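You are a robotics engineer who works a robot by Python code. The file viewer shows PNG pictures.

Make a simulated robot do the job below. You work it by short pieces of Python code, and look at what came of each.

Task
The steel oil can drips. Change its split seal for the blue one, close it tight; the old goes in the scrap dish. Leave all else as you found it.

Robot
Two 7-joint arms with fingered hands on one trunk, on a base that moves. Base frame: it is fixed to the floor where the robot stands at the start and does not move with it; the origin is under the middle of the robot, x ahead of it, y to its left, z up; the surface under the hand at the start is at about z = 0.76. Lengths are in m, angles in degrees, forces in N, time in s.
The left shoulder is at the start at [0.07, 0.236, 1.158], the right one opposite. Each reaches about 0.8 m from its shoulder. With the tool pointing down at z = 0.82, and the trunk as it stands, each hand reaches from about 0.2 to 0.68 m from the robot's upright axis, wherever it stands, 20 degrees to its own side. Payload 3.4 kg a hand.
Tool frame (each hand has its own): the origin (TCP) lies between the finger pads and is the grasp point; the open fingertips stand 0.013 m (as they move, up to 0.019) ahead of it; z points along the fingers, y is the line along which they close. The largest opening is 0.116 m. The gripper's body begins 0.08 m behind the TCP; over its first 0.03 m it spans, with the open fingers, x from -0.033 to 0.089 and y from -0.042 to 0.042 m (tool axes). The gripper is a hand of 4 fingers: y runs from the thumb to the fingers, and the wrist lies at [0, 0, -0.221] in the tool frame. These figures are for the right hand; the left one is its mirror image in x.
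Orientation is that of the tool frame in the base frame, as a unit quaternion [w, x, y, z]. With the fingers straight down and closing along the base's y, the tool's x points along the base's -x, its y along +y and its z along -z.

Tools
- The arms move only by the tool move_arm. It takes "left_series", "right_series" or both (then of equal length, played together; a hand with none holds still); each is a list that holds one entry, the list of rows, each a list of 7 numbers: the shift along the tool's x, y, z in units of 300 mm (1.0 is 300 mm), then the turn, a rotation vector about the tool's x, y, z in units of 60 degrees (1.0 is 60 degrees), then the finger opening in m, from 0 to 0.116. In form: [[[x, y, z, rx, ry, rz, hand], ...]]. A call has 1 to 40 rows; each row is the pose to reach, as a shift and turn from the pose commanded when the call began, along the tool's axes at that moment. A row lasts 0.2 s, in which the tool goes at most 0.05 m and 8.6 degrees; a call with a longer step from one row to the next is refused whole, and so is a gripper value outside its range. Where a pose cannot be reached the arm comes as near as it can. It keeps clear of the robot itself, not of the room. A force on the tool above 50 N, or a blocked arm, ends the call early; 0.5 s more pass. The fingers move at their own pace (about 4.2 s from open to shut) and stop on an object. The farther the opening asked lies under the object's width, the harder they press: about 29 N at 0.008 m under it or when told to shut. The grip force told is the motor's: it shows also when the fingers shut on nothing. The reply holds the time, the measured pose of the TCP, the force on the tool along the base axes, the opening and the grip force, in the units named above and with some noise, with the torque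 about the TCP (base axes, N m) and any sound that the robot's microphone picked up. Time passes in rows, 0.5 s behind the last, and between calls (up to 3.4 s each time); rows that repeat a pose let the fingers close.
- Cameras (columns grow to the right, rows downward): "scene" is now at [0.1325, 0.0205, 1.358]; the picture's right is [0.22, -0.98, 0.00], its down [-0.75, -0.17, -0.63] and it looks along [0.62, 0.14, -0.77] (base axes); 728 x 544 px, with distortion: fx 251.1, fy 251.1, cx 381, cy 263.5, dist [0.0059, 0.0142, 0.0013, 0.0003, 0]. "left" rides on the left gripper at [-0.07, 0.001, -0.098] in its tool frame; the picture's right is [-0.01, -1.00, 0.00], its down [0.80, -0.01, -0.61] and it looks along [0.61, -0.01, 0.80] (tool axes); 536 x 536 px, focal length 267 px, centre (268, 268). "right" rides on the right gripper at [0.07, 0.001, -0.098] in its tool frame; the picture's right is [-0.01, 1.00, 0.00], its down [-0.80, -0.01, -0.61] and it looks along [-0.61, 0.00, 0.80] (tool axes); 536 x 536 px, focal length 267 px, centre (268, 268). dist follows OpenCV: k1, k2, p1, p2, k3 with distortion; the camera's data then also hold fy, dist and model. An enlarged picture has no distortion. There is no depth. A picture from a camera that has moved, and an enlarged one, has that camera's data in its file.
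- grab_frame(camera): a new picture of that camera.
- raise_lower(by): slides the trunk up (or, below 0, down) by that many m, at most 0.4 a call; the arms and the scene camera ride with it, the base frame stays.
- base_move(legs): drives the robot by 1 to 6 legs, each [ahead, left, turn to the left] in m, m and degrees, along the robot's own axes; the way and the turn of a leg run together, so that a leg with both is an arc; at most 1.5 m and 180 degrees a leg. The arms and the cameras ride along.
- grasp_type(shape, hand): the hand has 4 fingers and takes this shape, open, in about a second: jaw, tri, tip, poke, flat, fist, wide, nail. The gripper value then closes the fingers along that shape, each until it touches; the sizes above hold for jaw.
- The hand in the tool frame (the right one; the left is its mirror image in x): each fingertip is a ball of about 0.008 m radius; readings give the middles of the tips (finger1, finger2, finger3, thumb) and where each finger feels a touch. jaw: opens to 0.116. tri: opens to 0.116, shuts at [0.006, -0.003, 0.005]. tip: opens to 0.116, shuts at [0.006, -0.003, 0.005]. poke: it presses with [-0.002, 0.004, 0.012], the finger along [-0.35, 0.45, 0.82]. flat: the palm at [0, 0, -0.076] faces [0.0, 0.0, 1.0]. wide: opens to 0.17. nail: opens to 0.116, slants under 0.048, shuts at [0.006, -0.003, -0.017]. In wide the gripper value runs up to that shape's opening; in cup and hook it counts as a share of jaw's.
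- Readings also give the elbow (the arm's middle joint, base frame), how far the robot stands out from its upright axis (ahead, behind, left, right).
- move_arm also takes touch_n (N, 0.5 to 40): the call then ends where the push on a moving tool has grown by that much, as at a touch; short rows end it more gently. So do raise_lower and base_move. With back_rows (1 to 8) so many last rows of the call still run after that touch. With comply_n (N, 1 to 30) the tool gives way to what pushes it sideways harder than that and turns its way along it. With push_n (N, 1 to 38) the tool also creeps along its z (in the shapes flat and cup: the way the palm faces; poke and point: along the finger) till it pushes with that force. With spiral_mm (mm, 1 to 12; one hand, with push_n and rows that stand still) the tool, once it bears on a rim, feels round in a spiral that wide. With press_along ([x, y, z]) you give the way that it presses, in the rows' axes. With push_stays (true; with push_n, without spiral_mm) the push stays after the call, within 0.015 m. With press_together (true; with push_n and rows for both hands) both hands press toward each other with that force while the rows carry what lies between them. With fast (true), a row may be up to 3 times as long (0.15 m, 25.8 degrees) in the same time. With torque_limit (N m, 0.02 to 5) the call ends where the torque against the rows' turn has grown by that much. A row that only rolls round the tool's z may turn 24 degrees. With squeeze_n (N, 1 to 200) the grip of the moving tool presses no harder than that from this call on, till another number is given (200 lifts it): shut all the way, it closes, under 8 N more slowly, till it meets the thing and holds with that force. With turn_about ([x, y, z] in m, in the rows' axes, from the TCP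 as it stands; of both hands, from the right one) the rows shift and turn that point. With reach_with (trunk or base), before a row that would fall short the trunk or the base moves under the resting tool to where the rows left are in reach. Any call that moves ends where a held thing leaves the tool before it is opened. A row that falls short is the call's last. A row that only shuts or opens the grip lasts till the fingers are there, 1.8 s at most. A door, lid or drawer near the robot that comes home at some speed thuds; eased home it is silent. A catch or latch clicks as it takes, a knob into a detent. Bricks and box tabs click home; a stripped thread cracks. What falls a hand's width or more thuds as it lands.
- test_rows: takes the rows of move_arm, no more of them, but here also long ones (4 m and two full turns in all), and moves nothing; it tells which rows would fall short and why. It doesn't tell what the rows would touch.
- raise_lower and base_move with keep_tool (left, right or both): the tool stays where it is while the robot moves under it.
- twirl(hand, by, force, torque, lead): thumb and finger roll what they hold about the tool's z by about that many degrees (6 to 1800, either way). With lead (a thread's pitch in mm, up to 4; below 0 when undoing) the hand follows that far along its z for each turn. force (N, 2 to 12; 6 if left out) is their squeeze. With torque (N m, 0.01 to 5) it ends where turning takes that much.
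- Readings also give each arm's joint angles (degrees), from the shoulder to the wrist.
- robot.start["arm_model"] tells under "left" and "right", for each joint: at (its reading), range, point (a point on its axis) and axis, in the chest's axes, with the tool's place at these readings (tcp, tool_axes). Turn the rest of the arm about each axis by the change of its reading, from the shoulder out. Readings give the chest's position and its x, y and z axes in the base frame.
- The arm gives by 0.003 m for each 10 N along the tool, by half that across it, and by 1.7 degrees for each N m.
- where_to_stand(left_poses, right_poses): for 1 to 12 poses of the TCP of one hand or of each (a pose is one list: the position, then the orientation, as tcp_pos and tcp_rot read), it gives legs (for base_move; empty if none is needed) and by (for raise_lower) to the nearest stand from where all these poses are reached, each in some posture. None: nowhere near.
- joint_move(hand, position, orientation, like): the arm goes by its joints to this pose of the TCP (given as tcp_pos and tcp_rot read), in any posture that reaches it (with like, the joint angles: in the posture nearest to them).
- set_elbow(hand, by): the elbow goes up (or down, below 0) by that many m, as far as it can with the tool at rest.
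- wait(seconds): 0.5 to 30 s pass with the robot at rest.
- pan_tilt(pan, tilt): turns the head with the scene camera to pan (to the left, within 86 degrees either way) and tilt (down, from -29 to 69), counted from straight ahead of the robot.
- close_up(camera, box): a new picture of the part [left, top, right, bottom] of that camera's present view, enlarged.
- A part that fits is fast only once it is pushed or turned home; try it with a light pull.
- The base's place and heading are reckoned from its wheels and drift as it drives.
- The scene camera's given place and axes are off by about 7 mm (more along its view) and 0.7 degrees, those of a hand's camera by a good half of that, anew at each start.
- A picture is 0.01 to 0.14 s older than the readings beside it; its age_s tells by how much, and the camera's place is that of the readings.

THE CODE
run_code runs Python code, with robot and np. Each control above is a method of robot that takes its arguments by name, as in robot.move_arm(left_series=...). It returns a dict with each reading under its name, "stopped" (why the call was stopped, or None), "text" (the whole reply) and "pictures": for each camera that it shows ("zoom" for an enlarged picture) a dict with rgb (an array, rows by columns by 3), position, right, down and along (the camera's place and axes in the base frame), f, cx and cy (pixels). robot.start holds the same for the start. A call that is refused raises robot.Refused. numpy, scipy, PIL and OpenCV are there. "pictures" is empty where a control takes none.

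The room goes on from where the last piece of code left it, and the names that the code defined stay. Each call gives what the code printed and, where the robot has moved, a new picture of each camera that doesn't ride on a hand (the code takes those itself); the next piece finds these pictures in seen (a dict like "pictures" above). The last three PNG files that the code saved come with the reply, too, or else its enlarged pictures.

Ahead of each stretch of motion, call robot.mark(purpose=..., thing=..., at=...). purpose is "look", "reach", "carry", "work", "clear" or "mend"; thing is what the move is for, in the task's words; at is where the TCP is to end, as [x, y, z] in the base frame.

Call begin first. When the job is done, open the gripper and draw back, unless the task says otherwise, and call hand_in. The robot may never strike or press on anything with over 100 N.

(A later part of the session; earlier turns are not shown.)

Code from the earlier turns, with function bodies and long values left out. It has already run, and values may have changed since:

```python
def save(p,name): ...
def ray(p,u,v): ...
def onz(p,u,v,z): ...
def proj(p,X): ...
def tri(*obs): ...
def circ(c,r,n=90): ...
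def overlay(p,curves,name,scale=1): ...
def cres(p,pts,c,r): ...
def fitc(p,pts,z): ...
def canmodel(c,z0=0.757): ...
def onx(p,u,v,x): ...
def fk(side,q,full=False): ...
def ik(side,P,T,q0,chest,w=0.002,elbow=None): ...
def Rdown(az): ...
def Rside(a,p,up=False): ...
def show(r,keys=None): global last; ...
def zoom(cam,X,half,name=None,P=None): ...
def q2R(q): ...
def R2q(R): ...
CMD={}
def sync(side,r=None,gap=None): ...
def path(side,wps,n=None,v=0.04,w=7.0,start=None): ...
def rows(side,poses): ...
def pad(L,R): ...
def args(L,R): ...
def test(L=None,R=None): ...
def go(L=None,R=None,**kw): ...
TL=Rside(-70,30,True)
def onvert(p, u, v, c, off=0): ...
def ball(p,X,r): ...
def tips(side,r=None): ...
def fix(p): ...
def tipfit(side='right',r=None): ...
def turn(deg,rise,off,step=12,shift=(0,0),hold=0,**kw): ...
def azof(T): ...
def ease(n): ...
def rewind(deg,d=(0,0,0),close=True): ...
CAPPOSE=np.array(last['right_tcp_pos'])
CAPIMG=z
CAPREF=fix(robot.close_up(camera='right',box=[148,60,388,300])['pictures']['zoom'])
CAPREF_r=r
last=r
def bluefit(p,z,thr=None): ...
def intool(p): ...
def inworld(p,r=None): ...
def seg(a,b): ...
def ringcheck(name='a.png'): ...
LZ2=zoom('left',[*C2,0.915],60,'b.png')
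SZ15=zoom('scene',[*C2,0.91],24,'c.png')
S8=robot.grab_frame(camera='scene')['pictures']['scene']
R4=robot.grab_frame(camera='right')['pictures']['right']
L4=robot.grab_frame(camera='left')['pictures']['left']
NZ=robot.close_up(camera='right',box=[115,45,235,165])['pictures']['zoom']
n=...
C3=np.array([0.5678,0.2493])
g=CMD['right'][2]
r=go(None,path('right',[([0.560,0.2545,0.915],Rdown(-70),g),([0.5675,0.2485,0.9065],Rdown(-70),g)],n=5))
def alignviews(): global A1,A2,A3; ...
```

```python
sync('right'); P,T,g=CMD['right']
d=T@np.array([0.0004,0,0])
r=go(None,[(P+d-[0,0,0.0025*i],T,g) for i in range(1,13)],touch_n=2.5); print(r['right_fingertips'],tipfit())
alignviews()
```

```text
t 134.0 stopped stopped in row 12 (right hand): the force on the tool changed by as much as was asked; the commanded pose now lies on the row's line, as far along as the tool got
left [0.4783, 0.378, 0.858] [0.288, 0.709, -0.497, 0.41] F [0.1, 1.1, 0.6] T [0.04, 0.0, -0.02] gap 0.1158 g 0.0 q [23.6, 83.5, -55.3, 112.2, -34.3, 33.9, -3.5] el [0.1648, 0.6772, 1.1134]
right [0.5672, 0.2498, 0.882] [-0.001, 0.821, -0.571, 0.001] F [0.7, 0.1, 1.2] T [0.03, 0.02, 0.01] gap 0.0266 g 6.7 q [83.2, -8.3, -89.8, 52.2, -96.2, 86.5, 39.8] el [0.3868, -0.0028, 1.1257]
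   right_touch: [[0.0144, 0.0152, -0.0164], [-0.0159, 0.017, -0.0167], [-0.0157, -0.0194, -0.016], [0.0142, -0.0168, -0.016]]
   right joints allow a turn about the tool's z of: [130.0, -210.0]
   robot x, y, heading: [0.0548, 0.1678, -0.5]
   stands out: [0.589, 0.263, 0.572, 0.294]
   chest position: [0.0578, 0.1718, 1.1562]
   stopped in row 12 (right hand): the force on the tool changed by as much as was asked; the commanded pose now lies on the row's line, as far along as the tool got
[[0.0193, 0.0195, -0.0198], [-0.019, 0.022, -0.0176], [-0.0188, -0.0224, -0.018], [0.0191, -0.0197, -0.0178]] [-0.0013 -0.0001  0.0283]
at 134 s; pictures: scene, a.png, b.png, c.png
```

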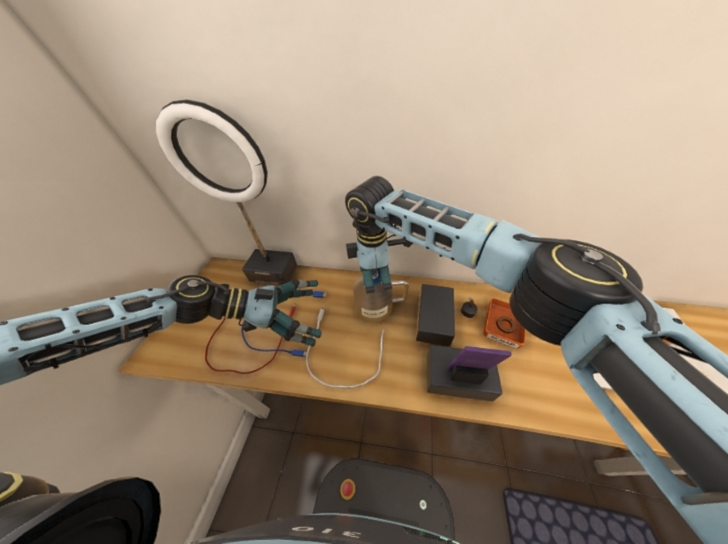

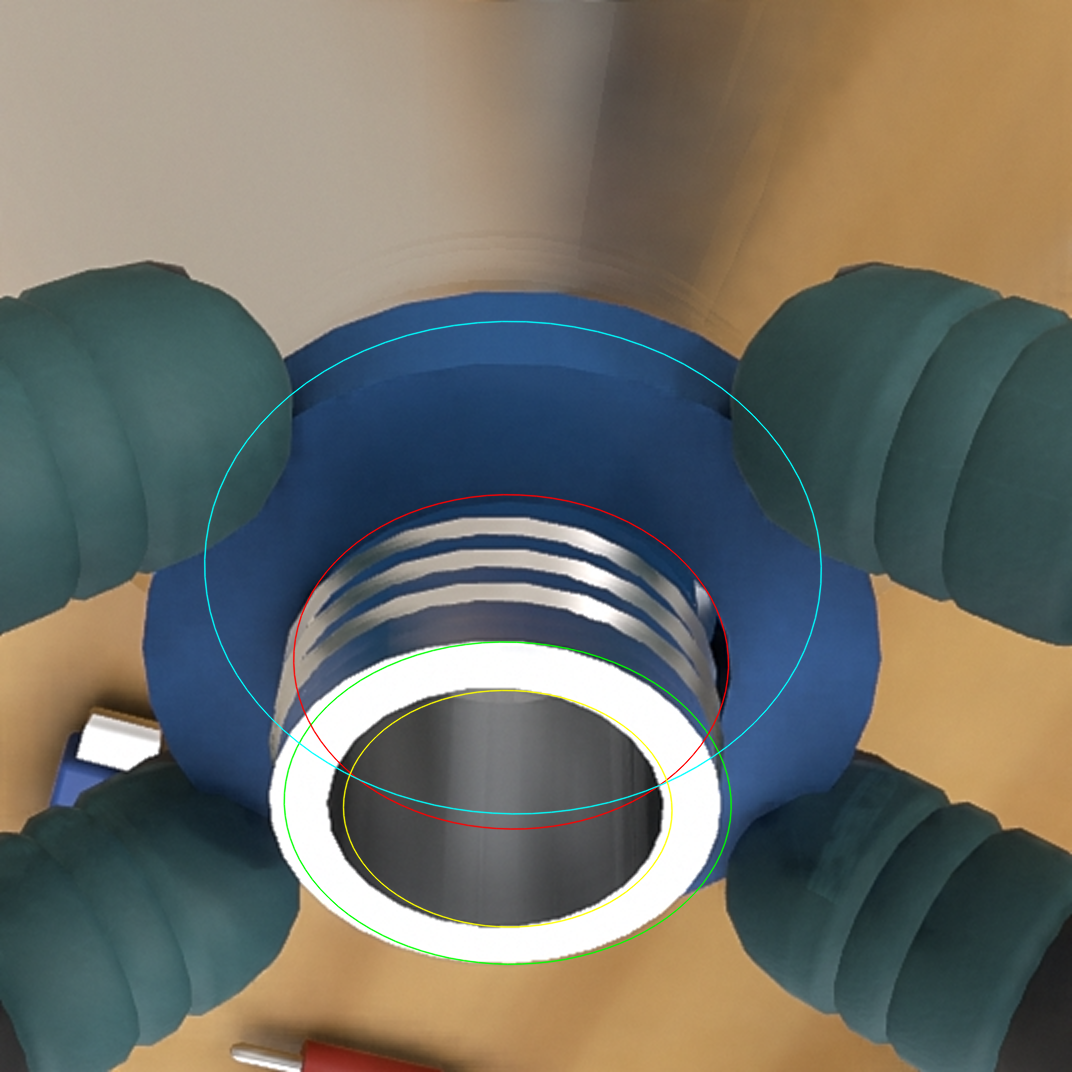

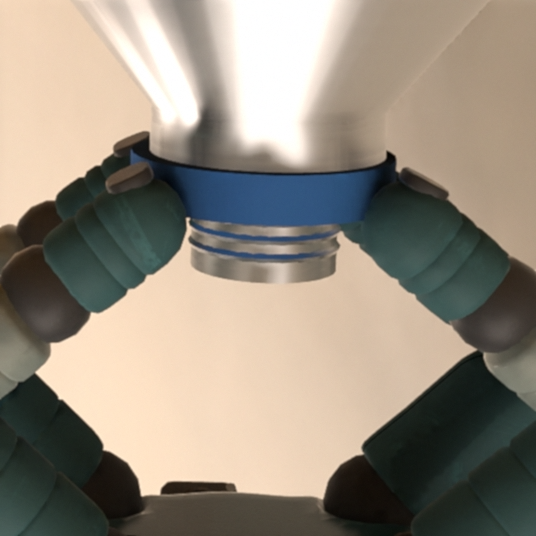

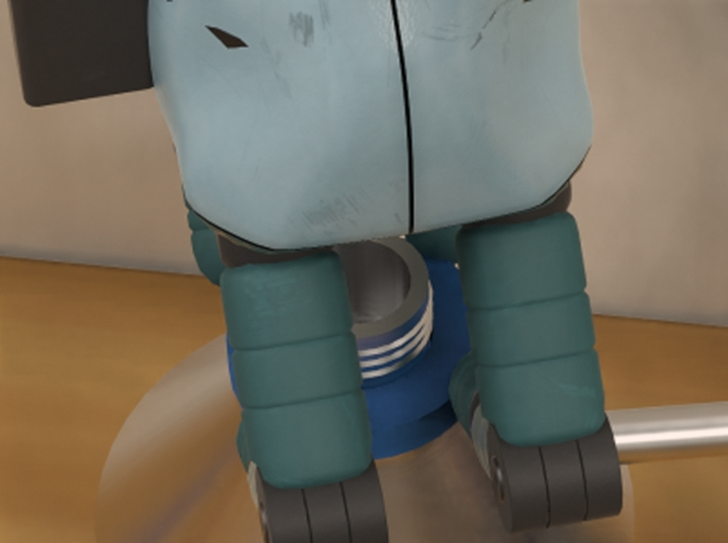

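```python
robot.mark(purpose='clear',thing='blue seal',at=[0.567,0.25,0.94])
P,T,g=CMD['right']
r=go(None,[(P,T,0.046)]+path('right',[(P+[0,0,0.058],T,0.055)],n=3,start=(P,T,0.046)),squeeze_n=200)
robot.mark(purpose='reach',thing='cap of the oil can',at=[0.587,-0.005,0.774])
r=robot.grasp_type(shape='jaw',hand='right'); show(r)
sync('right',gap=0.046); sync('left')
GL=np.array([*C3,0.806])
Rp=path('right',[([0.578,0.10,0.925],Rdown(-82),0.046),([0.585,-0.005,0.86],Rdown(-90),0.046)],n=11)
Lp=path('left',[(GL-0.10*TL[:,2],TL,0.116)],n=7)
r=go(Lp,Rp)
CZ=robot.close_up(camera='right',box=[148,60,388,300])['pictures']['zoom']; t=np.array(r['right_tcp_pos'])
overlay(inworld(CZ),[circ([*t[:2],0.780],0.0197),circ([*t[:2],0.760],0.0197)],'a.png',2)
t0=np.array(CAPPOSE); overlay(inworld(CAPREF,CAPREF_r),[circ([*t0[:2],0.780],0.0197),circ([*t0[:2],0.760],0.0197)],'b.png',2)
L5=robot.grab_frame(camera='left')['pictures']['left']
overlay(L5,[circ([*C3,0.761],0.051),circ([*C3,0.843],0.051),circ([*C3,0.889],0.0224)],'c.png',2)
```

```text
t 135.9 stopped None
left [0.4781, 0.3781, 0.858] [0.288, 0.709, -0.497, 0.41] F [-1.0, 0.4, 1.1] T [0.01, 0.05, -0.01] gap 0.1158 g 0.1 q [23.6, 83.5, -55.3, 112.2, -34.3, 33.8, -3.6] el [0.1672, 0.6744, 1.1119]
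right [0.5671, 0.2491, 0.939] [-0.002, 0.821, -0.571, 0.001] F [0.4, 0.0, -0.3] T [-0.02, 0.01, 0.01] gap 0.0545 g 0.1 q [88.7, -7.9, -86.5, 53.5, -93.4, 91.8, 40.3] el [0.3902, -0.0037, 1.1521]
   right joints allow a turn about the tool's z of: [130.0, -210.0]
   robot x, y, heading: [0.0548, 0.1678, -0.5]
   stands out: [0.592, 0.263, 0.572, 0.293]
   chest position: [0.0578, 0.1719, 1.1562]
t 136.8 stopped None
left [0.4782, 0.3781, 0.858] [0.288, 0.709, -0.497, 0.41] F [-0.4, -0.8, -0.6] T [0.0, 0.01, 0.02] gap 0.1158 g 0.0 q [23.6, 83.5, -55.3, 112.3, -34.3, 33.8, -3.6] el [0.1672, 0.6744, 1.1119]
right [0.5672, 0.2492, 0.9387] [-0.001, 0.821, -0.571, 0.001] F [0.5, -0.1, -0.4] T [0.01, -0.01, -0.04] gap 0.114 g 0.0 q [88.7, -7.9, -86.5, 53.4, -93.3, 91.9, 40.3] el [0.3902, -0.0037, 1.1521]
   robot x, y, heading: [0.0549, 0.1678, -0.5]
   stands out: [0.592, 0.263, 0.572, 0.293]
   chest position: [0.058, 0.1719, 1.1562]
t 139.8 stopped None
left [0.5389, 0.3292, 0.8562] [0.288, 0.709, -0.497, 0.41] F [0.4, -0.4, 0.0] T [-0.02, 0.03, 0.02] gap 0.1158 g 0.1 q [35.4, 67.7, -59.2, 103.1, -52.8, 36.0, 14.8] el [0.2123, 0.6481, 1.0581]
right [0.5826, -0.0081, 0.861] [-0.004, -0.707, 0.707, 0.002] F [0.7, -0.9, 0.2] T [0.01, -0.01, 0.0] gap 0.0468 g 0.1 q [80.2, 36.5, -88.8, 83.9, -97.3, 84.8, 47.2] el [0.3555, -0.2103, 1.1137]
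   left joints allow a turn about the tool's z of: [190.0, -210.0]
   right joints allow a turn about the tool's z of: [120.0, -220.0]
   robot x, y, heading: [0.0549, 0.1678, -0.5]
   stands out: [0.594, 0.263, 0.551, 0.44]
   chest position: [0.0577, 0.1699, 1.1565]
at 140 s; pictures: scene, a.png, b.png, c.png
```

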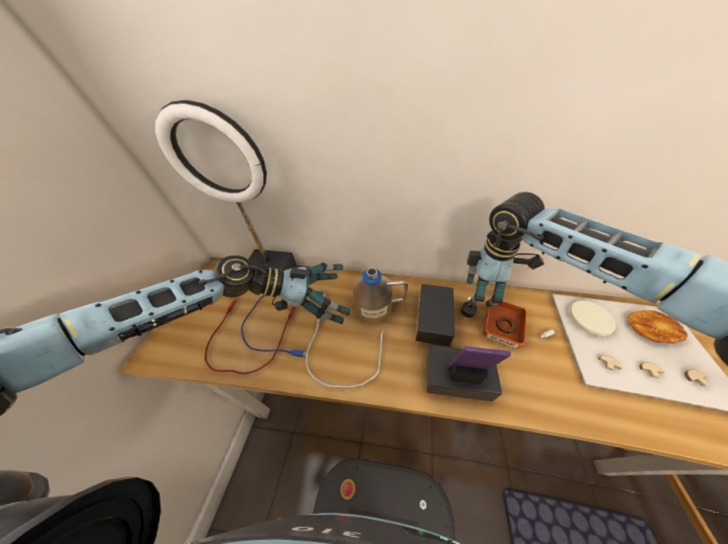

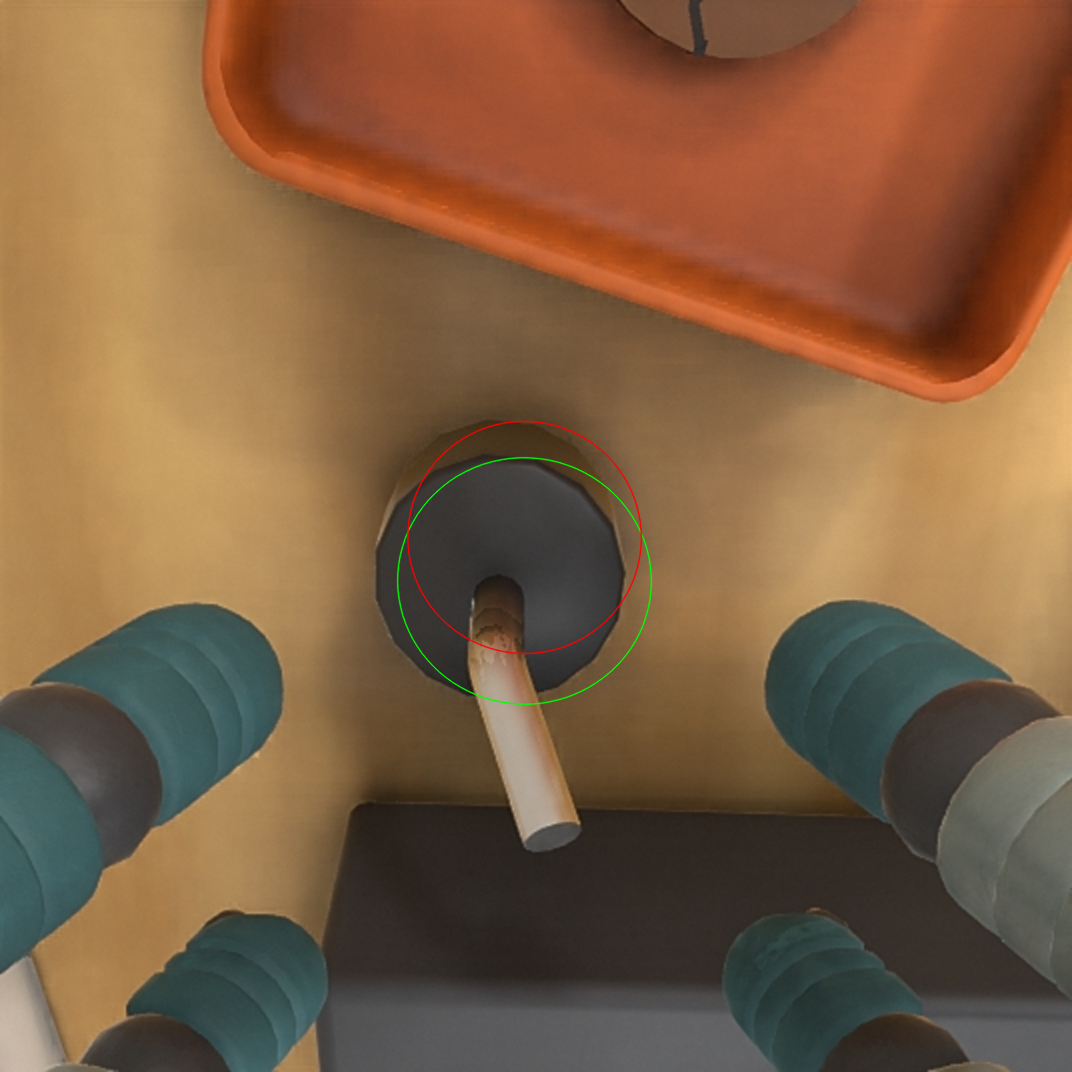

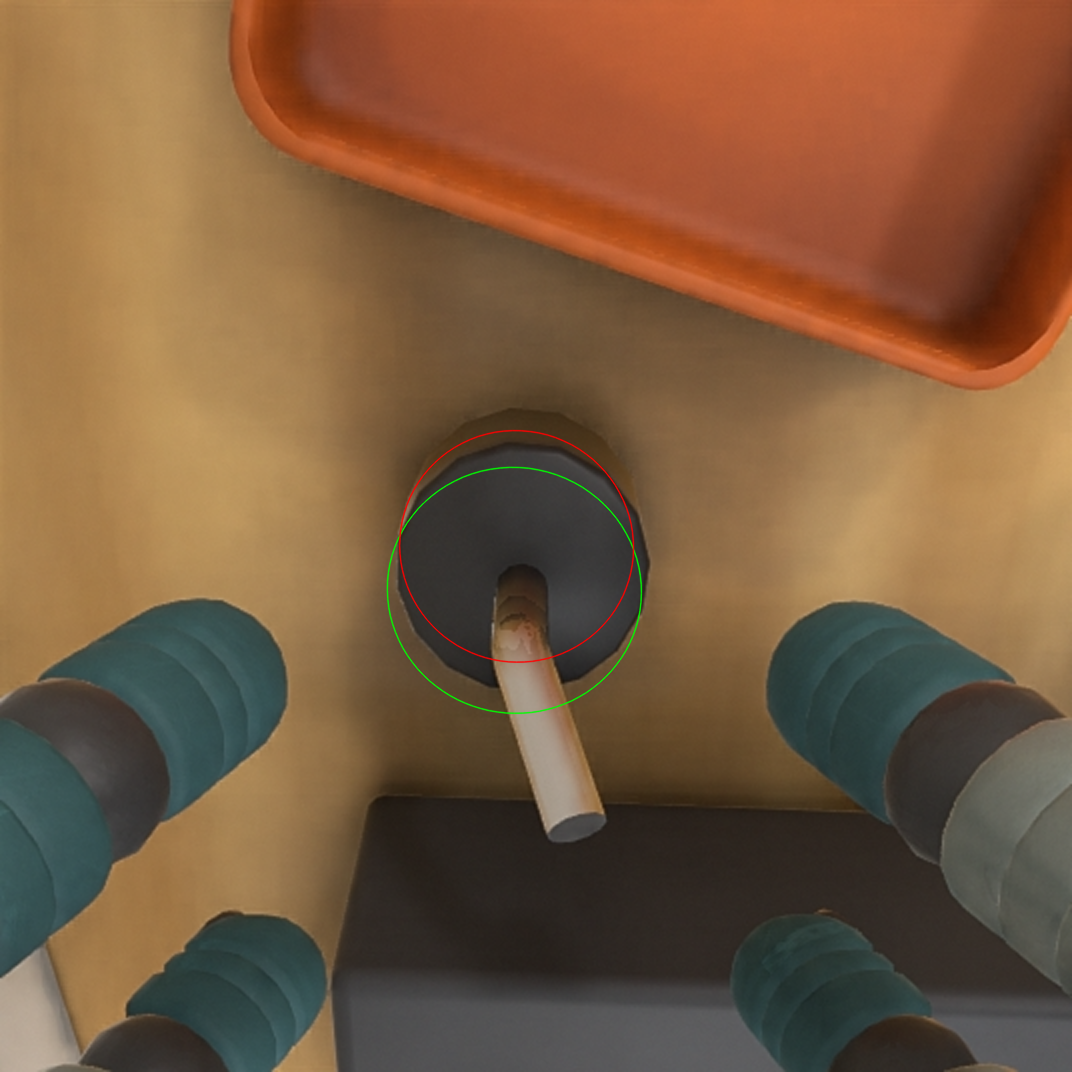

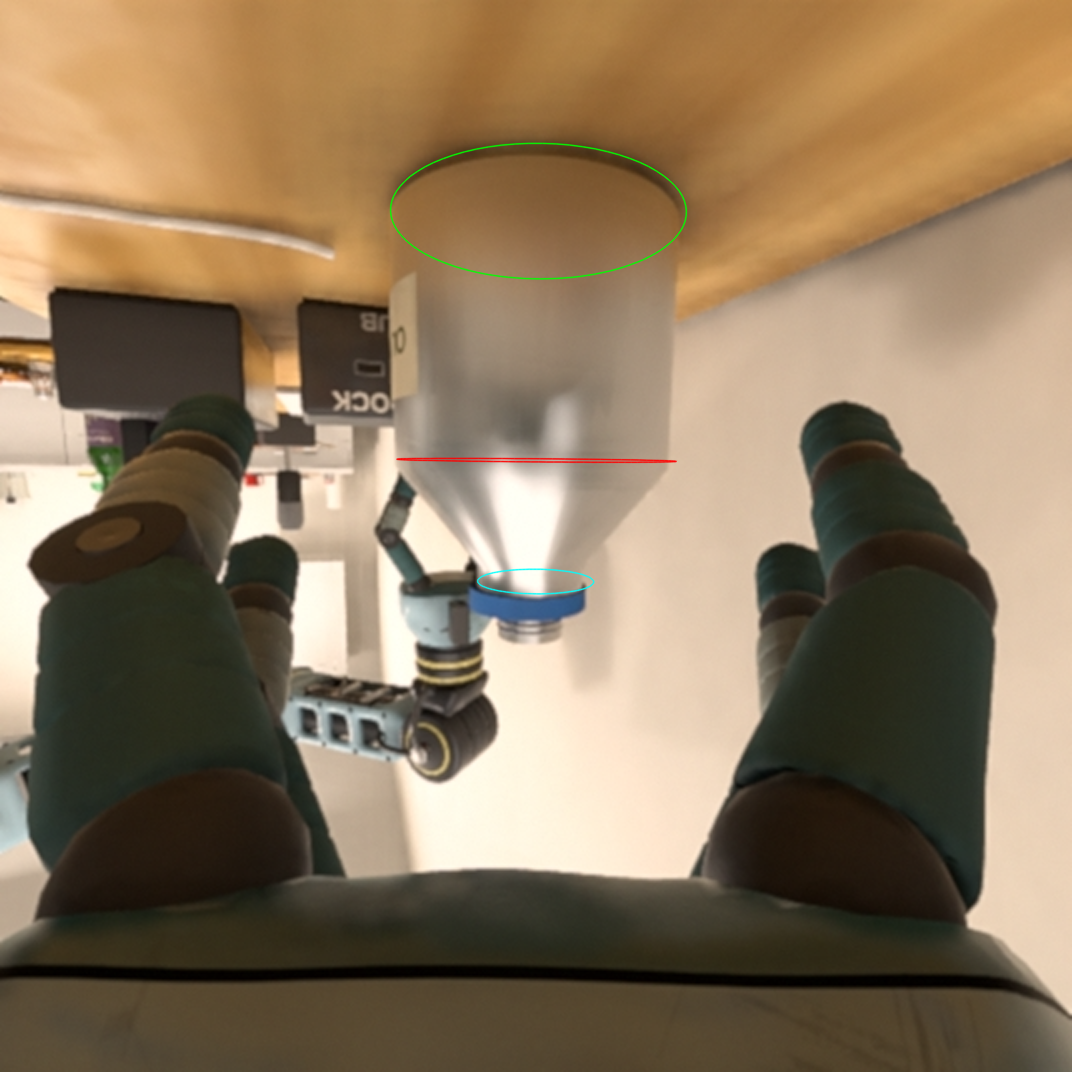

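```python
sync('right'); sync('left')
GL=np.array([0.567,0.249,0.806])
Lp=path('left',[(GL,TL,0.116)],n=7)+[(GL,TL,0.086)]*2
Rp=path('right',[([0.5866,-0.007,0.83],Rdown(-90),0.046),([0.5866,-0.007,0.7758],Rdown(-90),0.046)],n=7)
r=go(Lp,Rp); print(r['left_fingertips'])
def capview(name='a.png',ztop=-0.0045):
    p=robot.close_up(camera='right',box=[168,160,368,360])['pictures']['zoom']
    overlay(intool(p),[circ([0,0,ztop],0.0197),circ([0,0,ztop+0.02],0.0197)],name,2); return p
CZ2=capview('a.png',r['right_tcp_pos'][2]-0.7795)
overlay(intool(CAPIMG),[circ([0,0,-0.0056],0.0197),circ([0,0,0.0144],0.0197)],'b.png',2)
z=zoom('scene',[0.55,0.28,0.82],60,'c.png')
```

```text
t 142.9 stopped None
left [0.566, 0.251, 0.8032] [0.289, 0.709, -0.497, 0.409] F [1.0, 1.6, -0.1] T [-0.03, 0.06, -0.03] gap 0.1045 g 12.5 q [39.4, 50.4, -66.5, 92.1, -63.7, 30.8, 20.1] el [0.2635, 0.5991, 1.0129]
right [0.5866, -0.0035, 0.7743] [0.003, -0.707, 0.707, 0.001] F [0.2, 0.4, 0.6] T [-0.04, 0.03, -0.01] gap 0.0468 g 0.1 q [72.2, 32.3, -91.8, 75.9, -102.2, 75.0, 44.8] el [0.3586, -0.1888, 1.081]
   left_mean force: [1.94, 1.64, 0.73]
   left_touch: [[-0.0177, 0.0486, 0.0054], [0.0187, 0.0489, -0.0167], [0.0185, -0.0503, -0.021], [-0.0185, -0.0501, 0.0028]]
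   right_mean force: [-0.08, 0.21, -0.04]
   left joints allow a turn about the tool's z of: [200.0, -230.0]
   right joints allow a turn about the tool's z of: [130.0, -210.0]
   robot x, y, heading: [0.0549, 0.1678, -0.5]
   stands out: [0.598, 0.263, 0.504, 0.424]
   chest position: [0.0581, 0.1699, 1.1565]
[[-0.0188, 0.0537, 0.0065], [0.0187, 0.0562, 0.0059], [0.0184, -0.0613, 0.0072], [-0.0188, -0.0558, 0.0056]]
at 143 s; pictures: scene, a.png, b.png, c.png
```

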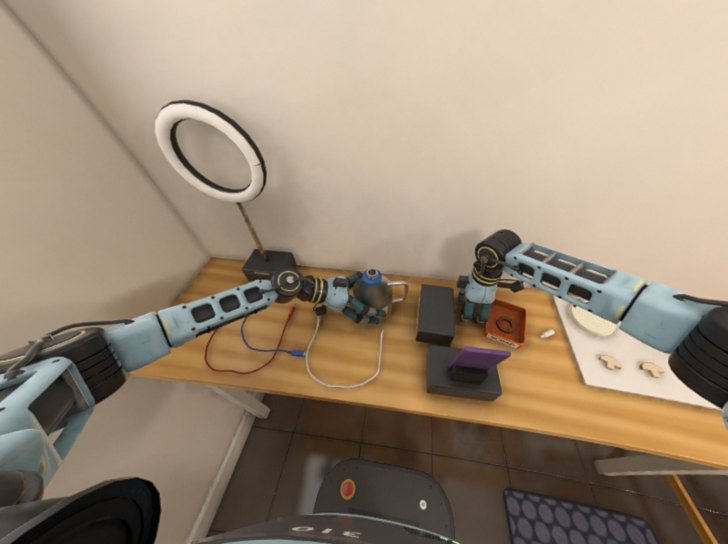

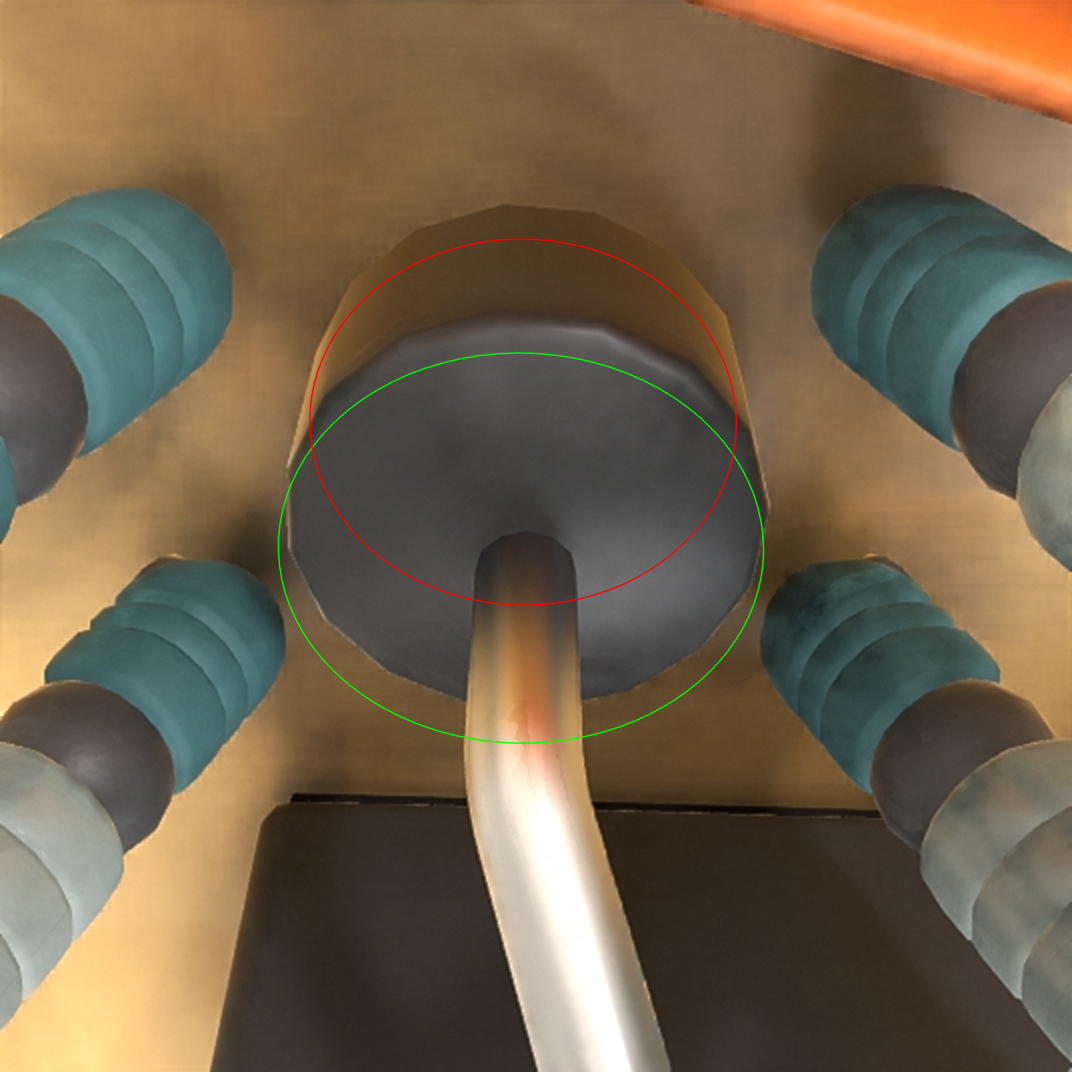

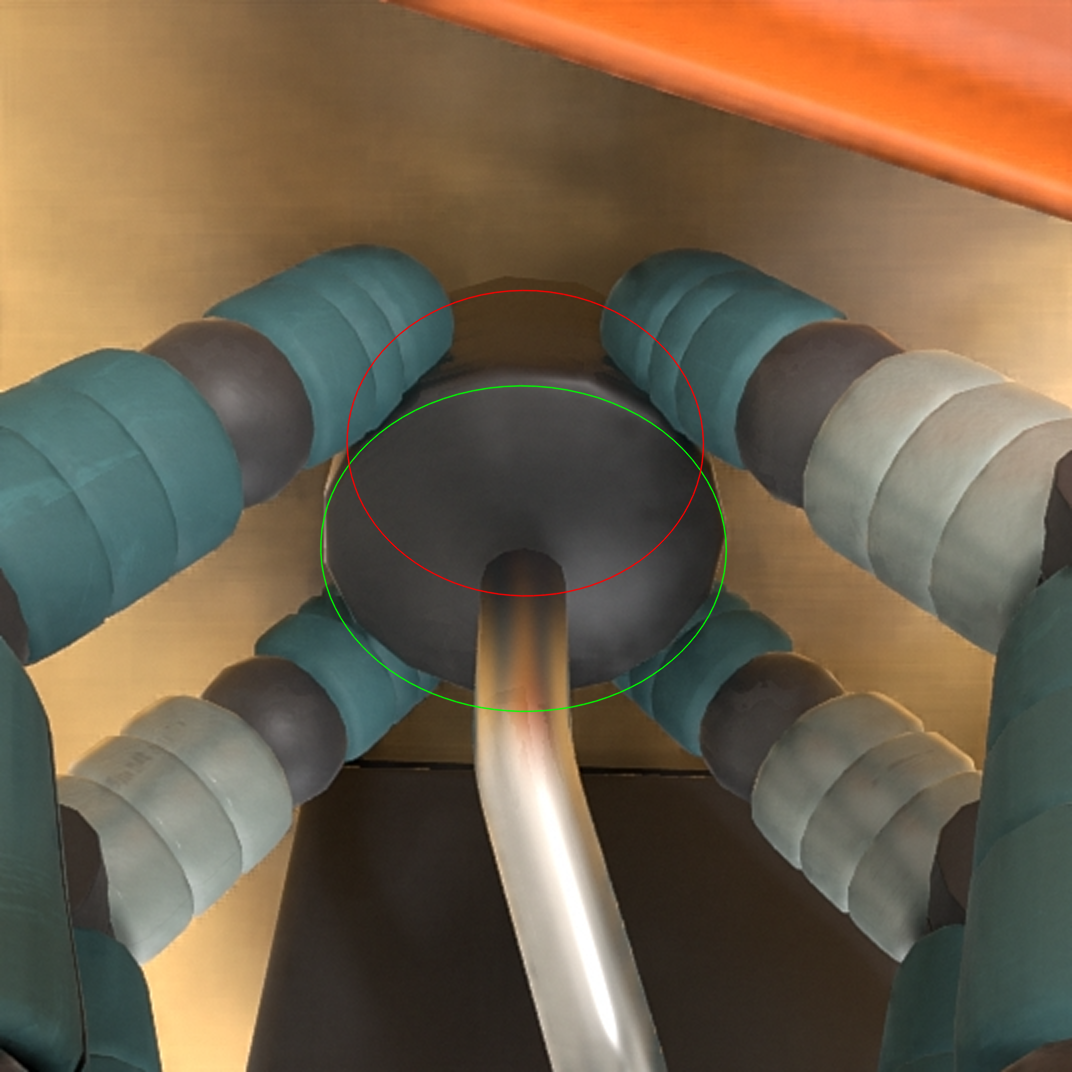

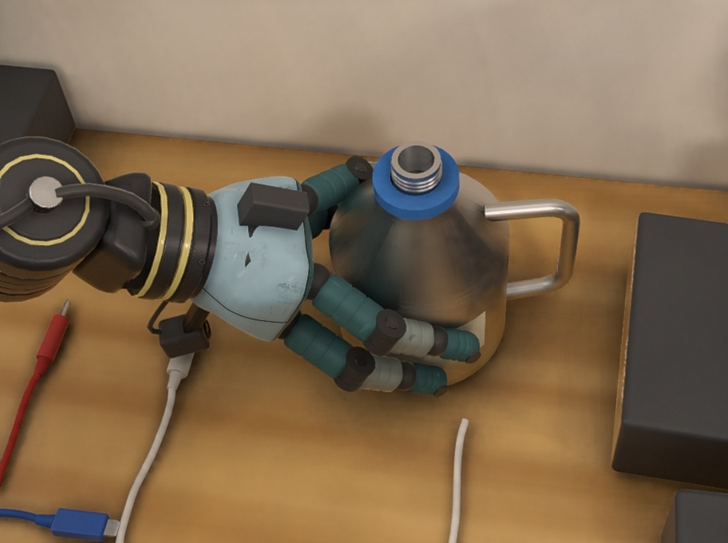

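```python
sync('right'); P,T,g=CMD['right']; G=P+T@np.array([0.0016,0.0005,-0.0003])
r=go(None,[(G,T,0.036)]+[(G,T,0.012)]*3); print(r['right_fingertips'],tipfit(),r['left_fingertips'])
CZ3=capview('a.png',-0.003)
```

```text
t 144.7 stopped None
left [0.5644, 0.2508, 0.8029] [0.289, 0.709, -0.496, 0.409] F [0.6, -0.3, 2.0] T [-0.03, 0.14, -0.04] gap 0.1015 g 27.8 q [39.5, 50.4, -66.6, 92.1, -63.8, 30.7, 20.3] el [0.2624, 0.5974, 1.0139]
right [0.5851, -0.0066, 0.7753] [0.003, -0.707, 0.707, 0.001] F [0.4, -0.1, -0.6] T [0.0, 0.0, 0.0] gap 0.0216 g 29.3 q [72.2, 32.8, -91.8, 76.3, -102.2, 75.0, 44.8] el [0.3533, -0.1927, 1.0767]
   left_mean force: [0.66, 0.34, 0.93]
   left_touch: [[-0.0179, 0.0494, 0.0061], [0.0194, 0.0491, -0.014], [0.0199, -0.0489, -0.0206], [-0.0189, -0.0494, 0.0043]]
   right_mean force: [-0.13, 0.02, 0.26]
   right_touch: [[0.0171, 0.0123, 0.0026], [-0.0151, 0.0125, 0.0023], [-0.0149, -0.0115, 0.0033], [0.0163, -0.0108, 0.0015]]
   right joints allow a turn about the tool's z of: [130.0, -210.0]
   robot x, y, heading: [0.0549, 0.1678, -0.5]
   stands out: [0.589, 0.263, 0.504, 0.426]
   chest position: [0.0581, 0.1695, 1.1565]
[[0.0198, 0.015, 0.0031], [-0.0186, 0.0161, 0.0045], [-0.019, -0.0151, 0.0025], [0.0202, -0.0144, 0.002]] [0.0002 0.0002 0.0246] [[-0.0188, 0.0537, 0.0065], [0.0184, 0.0546, 0.0057], [0.0191, -0.0587, 0.0069], [-0.0188, -0.0535, 0.0051]]
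at 145 s; pictures: scene, a.png
```

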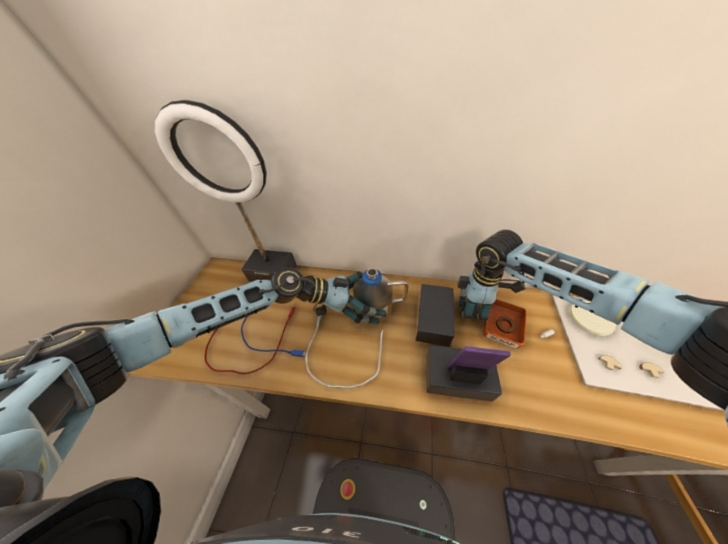

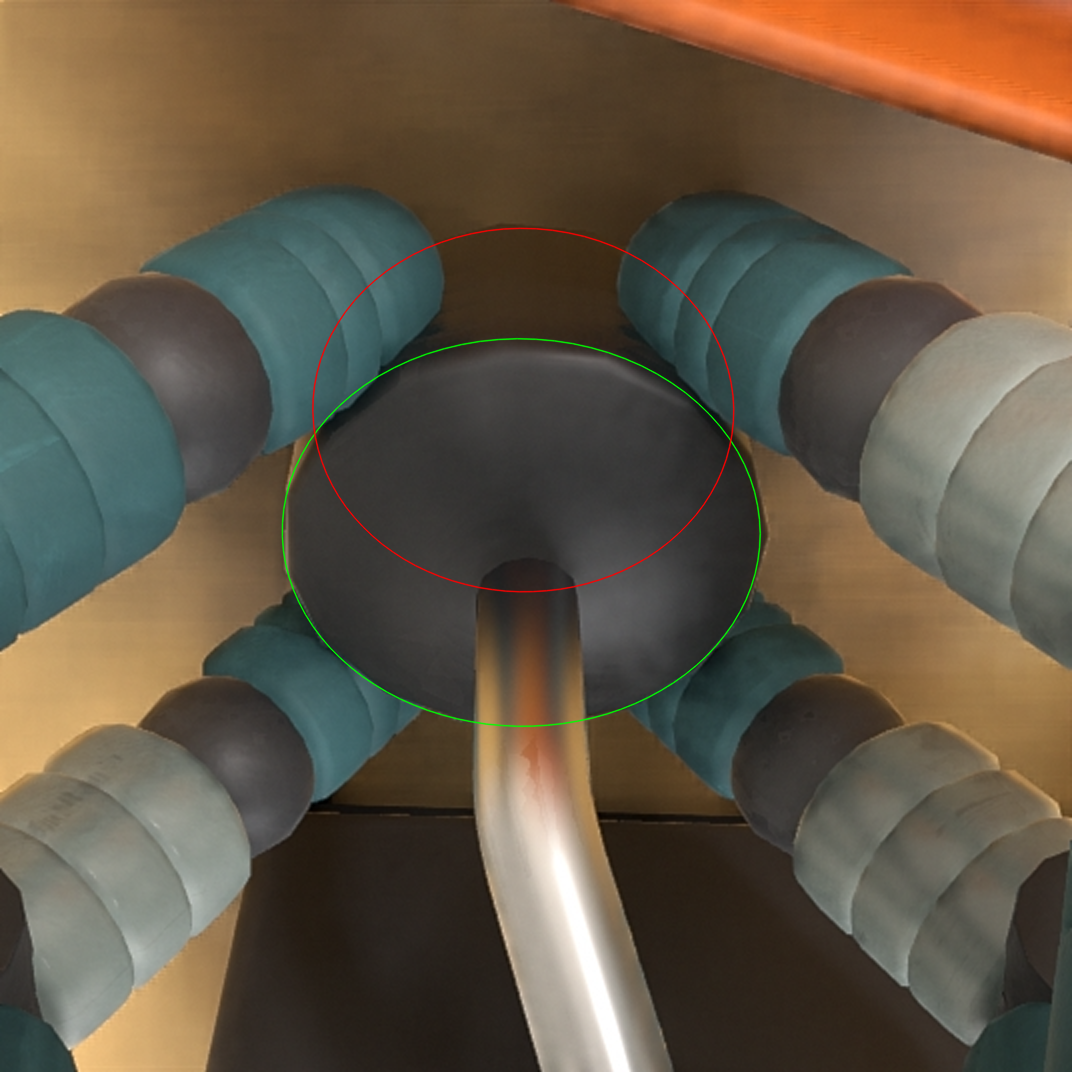

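```python
robot.mark(purpose='mend',thing='steel oil can',at=[0.533,0.275,0.803])
P,T,g=CMD['left']; d=np.array([-0.032,0.024,0])
Lp=[(P+d*u+[0,0,z],T,g) for u,z in ((0,0.003),(0.12,0.006),(0.35,0.007),(0.62,0.007),(0.87,0.006),(1,0.004),(1,0.0015),(1,0.0))]
r=go(Lp,None); print(r['left_fingertips'])
SZ17=zoom('scene',[0.535,0.275,0.84],48,'a.png')
L6=robot.grab_frame(camera='left')['pictures']['left']; save(L6,'b.png')
C4=C3+d[:2]
overlay(SZ17,[circ([*(C4+[0.0005,0.001]),0.905],0.0126),circ([*(C4+[-0.0006,0.001]),0.757],0.051)],'a.png')
```

```text
t 146.7 stopped None
left [0.5342, 0.2744, 0.8041] [0.288, 0.708, -0.497, 0.41] F [0.1, -0.5, -6.8] T [-0.02, 0.0, -0.01] gap 0.1014 g 29.0 q [34.6, 57.9, -64.8, 99.7, -61.2, 28.8, 17.4] el [0.2345, 0.6224, 1.0236]
right [0.5854, -0.0062, 0.7752] [0.003, -0.707, 0.707, 0.001] F [0.4, 0.7, -1.2] T [-0.01, -0.02, -0.03] gap 0.0216 g 28.6 q [72.3, 32.8, -91.8, 76.4, -102.2, 75.0, 44.9] el [0.3533, -0.1927, 1.0767]
   left_touch: [[-0.0179, 0.0487, 0.0062], [0.0186, 0.0489, -0.0147], [0.0188, -0.049, -0.0204], [-0.019, -0.0503, 0.0045]]
   right_touch: [[0.016, 0.0124, 0.0036], [-0.0145, 0.0123, 0.0036], [-0.0152, -0.0114, 0.0028], [0.0163, -0.011, 0.0022]]
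   left joints allow a turn about the tool's z of: [190.0, -240.0]
   robot x, y, heading: [0.0549, 0.1678, -0.5]
   stands out: [0.589, 0.263, 0.527, 0.426]
   chest position: [0.0578, 0.1695, 1.1559]
[[-0.0188, 0.0537, 0.0065], [0.0184, 0.0546, 0.0057], [0.0192, -0.0571, 0.0071], [-0.0188, -0.0535, 0.0051]]
at 147 s; pictures: scene, b.png, a.png
```

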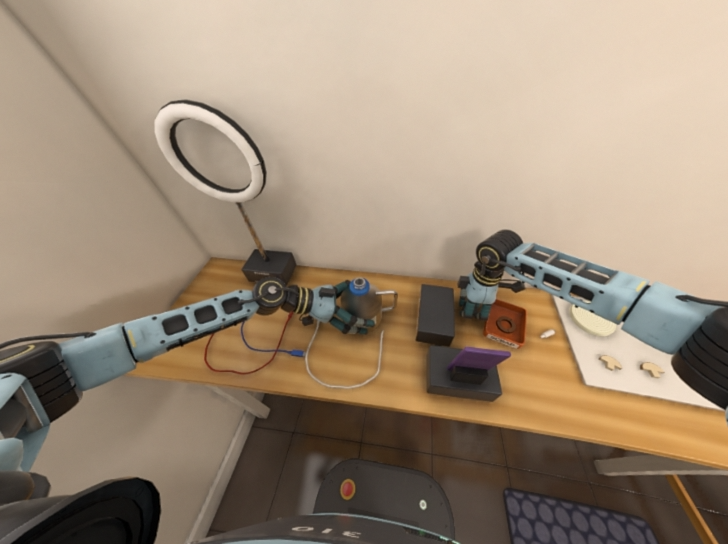

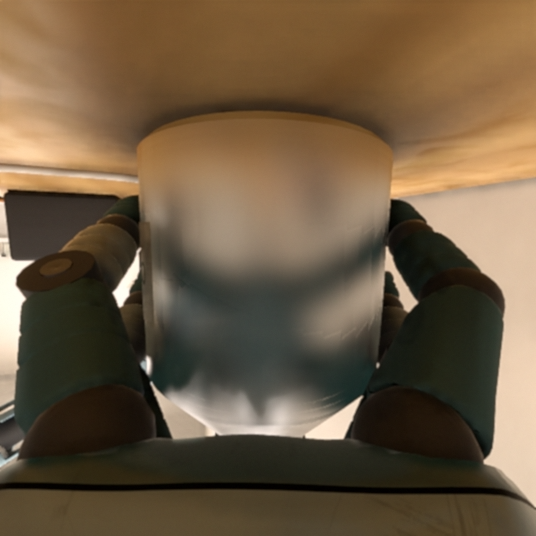

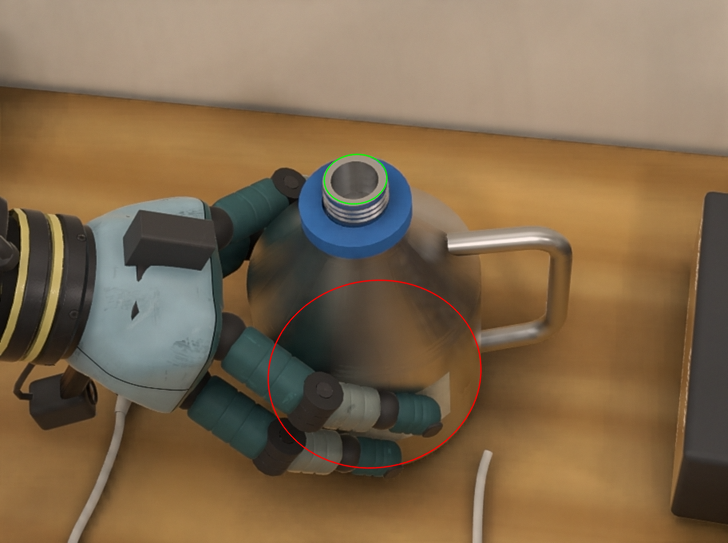

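```python
robot.mark(purpose='carry',thing='cap of the oil can',at=[float(C4[0]),float(C4[1]),0.919])
P,T,g=CMD['left']; Lp=[(P-[0,0,z],T,g) for z in (0.001,0.002,0.0028)]
P,T,g=CMD['right']
Rp=path('right',[(P+[0,0,0.055],T,g),([0.572,0.07,0.915],Rdown(-86),g),([0.545,0.22,0.95],Rdown(-80),g),([*C4,0.938],Rdown(-78),g)])
r=go(Lp,Rp); print(r['right_fingertips'],tipfit())
def capalign():
    p=robot.close_up(camera='right',box=[168,110,368,310])['pictures']['zoom']
    t=np.array(last['right_tcp_pos']); T=q2R(last['right_tcp_rot']); c=t+T@[0.0002,0.0003,0.017]
    overlay(inworld(p),[circ([*c[:2],0.9085],0.0125),circ([*c[:2],0.896],0.0224),circ([*c[:2],0.888],0.0224),circ([*c[:2],0.842],0.0505),circ([*c[:2],0.8985],0.013)],'a.png',2)
    zoom('scene',[*C4,0.905],26,'b.png'); return p
CA1=capalign()
```

```text
t 149.7 stopped None
left [0.5332, 0.275, 0.8021] [0.288, 0.71, -0.497, 0.408] F [-0.4, 0.8, -4.6] T [0.04, 0.13, 0.0] gap 0.1009 g 28.9 q [34.6, 57.8, -65.0, 99.6, -61.3, 28.8, 17.7] el [0.2345, 0.6224, 1.0236]
right [0.5368, 0.2701, 0.9388] [0.004, 0.776, -0.631, 0.001] F [0.2, 0.6, -0.7] T [-0.01, -0.02, -0.03] gap 0.0217 g 29.0 q [87.9, -9.3, -85.8, 58.5, -94.3, 93.1, 55.0] el [0.3898, 0.0034, 1.1478]
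   left_touch: [[-0.0185, 0.0485, 0.0057], [0.0191, 0.0504, -0.0148], [0.0189, -0.0496, -0.0192], [-0.0181, -0.0497, 0.0044]]
   right_touch: [[0.0152, 0.0124, 0.0024], [-0.0143, 0.0124, 0.0025], [-0.0157, -0.0112, 0.003], [0.0163, -0.0123, 0.0031]]
   left joints allow a turn about the tool's z of: [190.0, -240.0]
   right joints allow a turn about the tool's z of: [120.0, -220.0]
   robot x, y, heading: [0.0549, 0.1678, -0.5]
   stands out: [0.548, 0.263, 0.528, 0.295]
   chest position: [0.0593, 0.1727, 1.1557]
[[0.0198, 0.015, 0.0031], [-0.019, 0.0149, 0.0028], [-0.02, -0.0156, 0.0034], [0.0193, -0.015, 0.0029]] [-0.0001 -0.0003  0.0247]
at 150 s; pictures: scene, a.png, b.png
```

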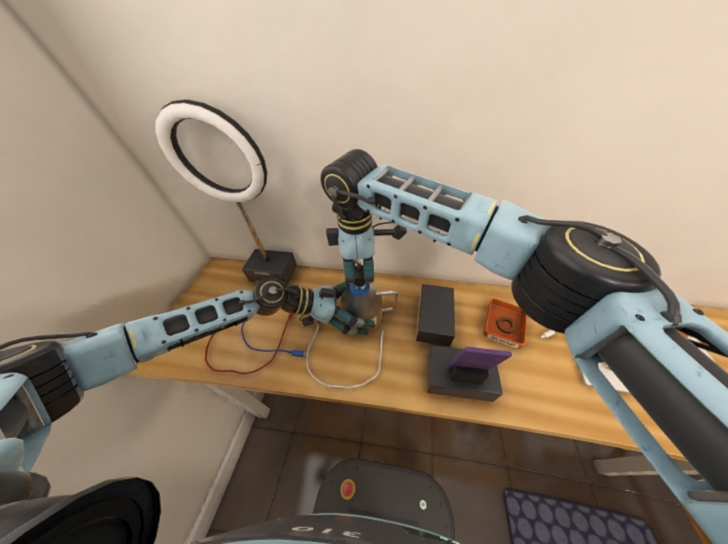

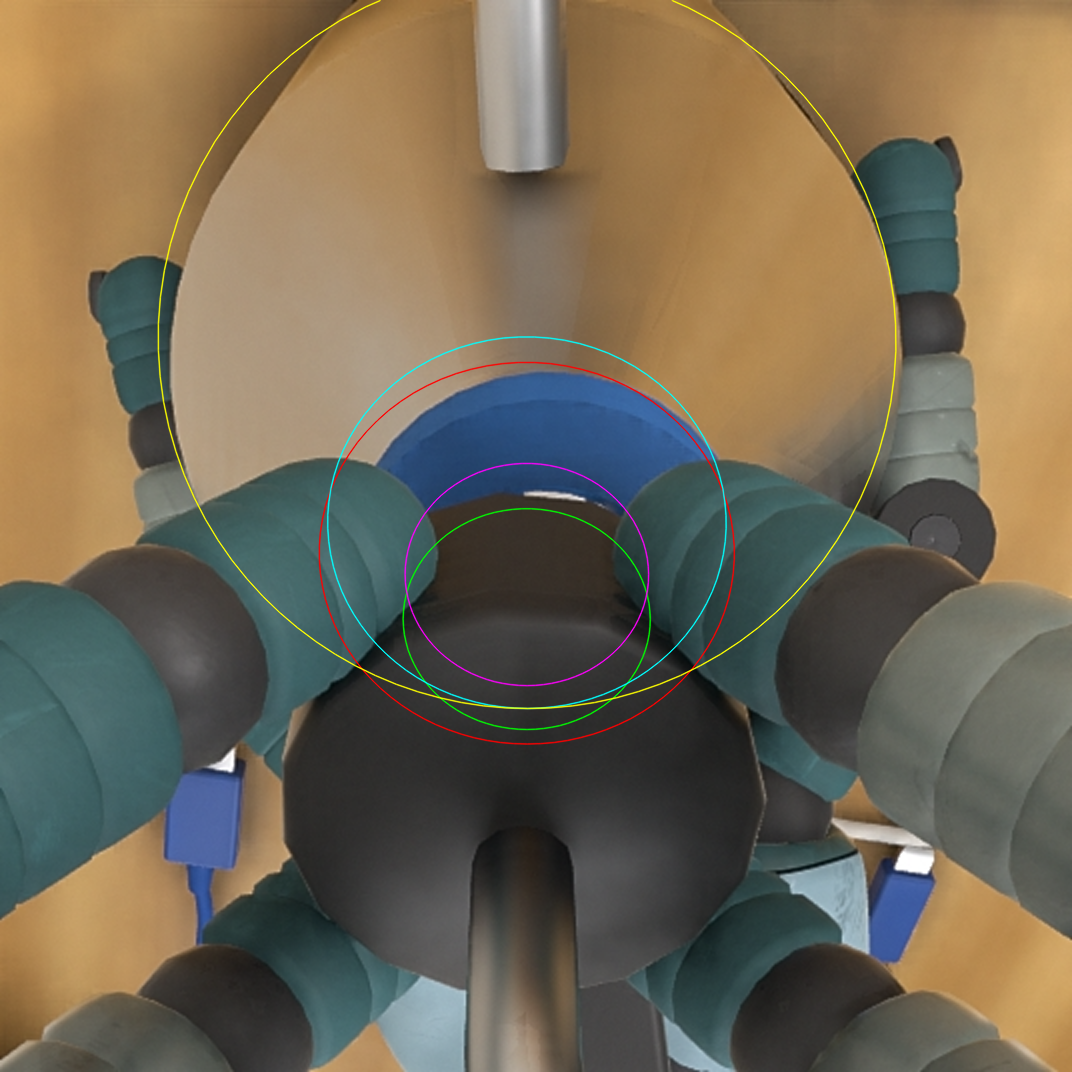

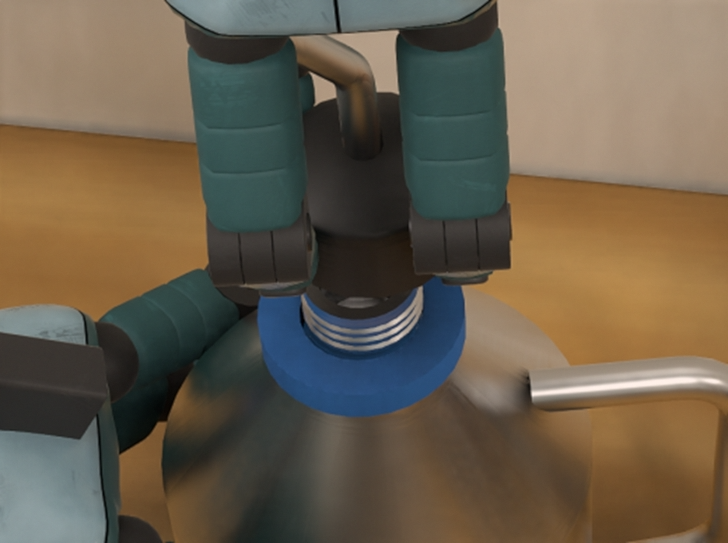

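```python
P,T,g=CMD['left']; Lp=[(P-[0,0,z],T,g) for z in (0.0008,0.0016)]
sync('right'); P,T,g=CMD['right']
r=go(Lp,path('right',[([0.5345,0.2728,0.9285],Rdown(-78),g)],n=3))
CA2=capalign()
```

```text
t 150.9 stopped None
left [0.5332, 0.275, 0.802] [0.288, 0.71, -0.497, 0.408] F [-0.7, 0.3, -1.0] T [0.02, 0.14, 0.04] gap 0.1009 g 28.9 q [34.6, 57.7, -65.0, 99.4, -61.2, 28.9, 17.5] el [0.2362, 0.622, 1.0256]
right [0.534, 0.2754, 0.928] [-0.003, 0.777, -0.63, 0.001] F [0.1, 0.3, -0.1] T [0.02, -0.01, -0.02] gap 0.0212 g 29.3 q [86.9, -9.5, -86.5, 58.8, -95.0, 91.5, 55.5] el [0.387, 0.0056, 1.141]
   left_touch: [[-0.0176, 0.0486, 0.0062], [0.0192, 0.049, -0.0152], [0.0189, -0.0492, -0.0189], [-0.018, -0.0502, 0.0033]]
   right_touch: [[0.0153, 0.0116, 0.0032], [-0.0152, 0.0126, 0.0029], [-0.0165, -0.0121, 0.0031], [0.016, -0.013, 0.0032]]
   left joints allow a turn about the tool's z of: [190.0, -240.0]
   right joints allow a turn about the tool's z of: [120.0, -220.0]
   robot x, y, heading: [0.0548, 0.1678, -0.5]
   stands out: [0.548, 0.263, 0.528, 0.295]
   chest position: [0.0588, 0.1727, 1.1557]
at 151 s; pictures: scene, a.png, b.png
```

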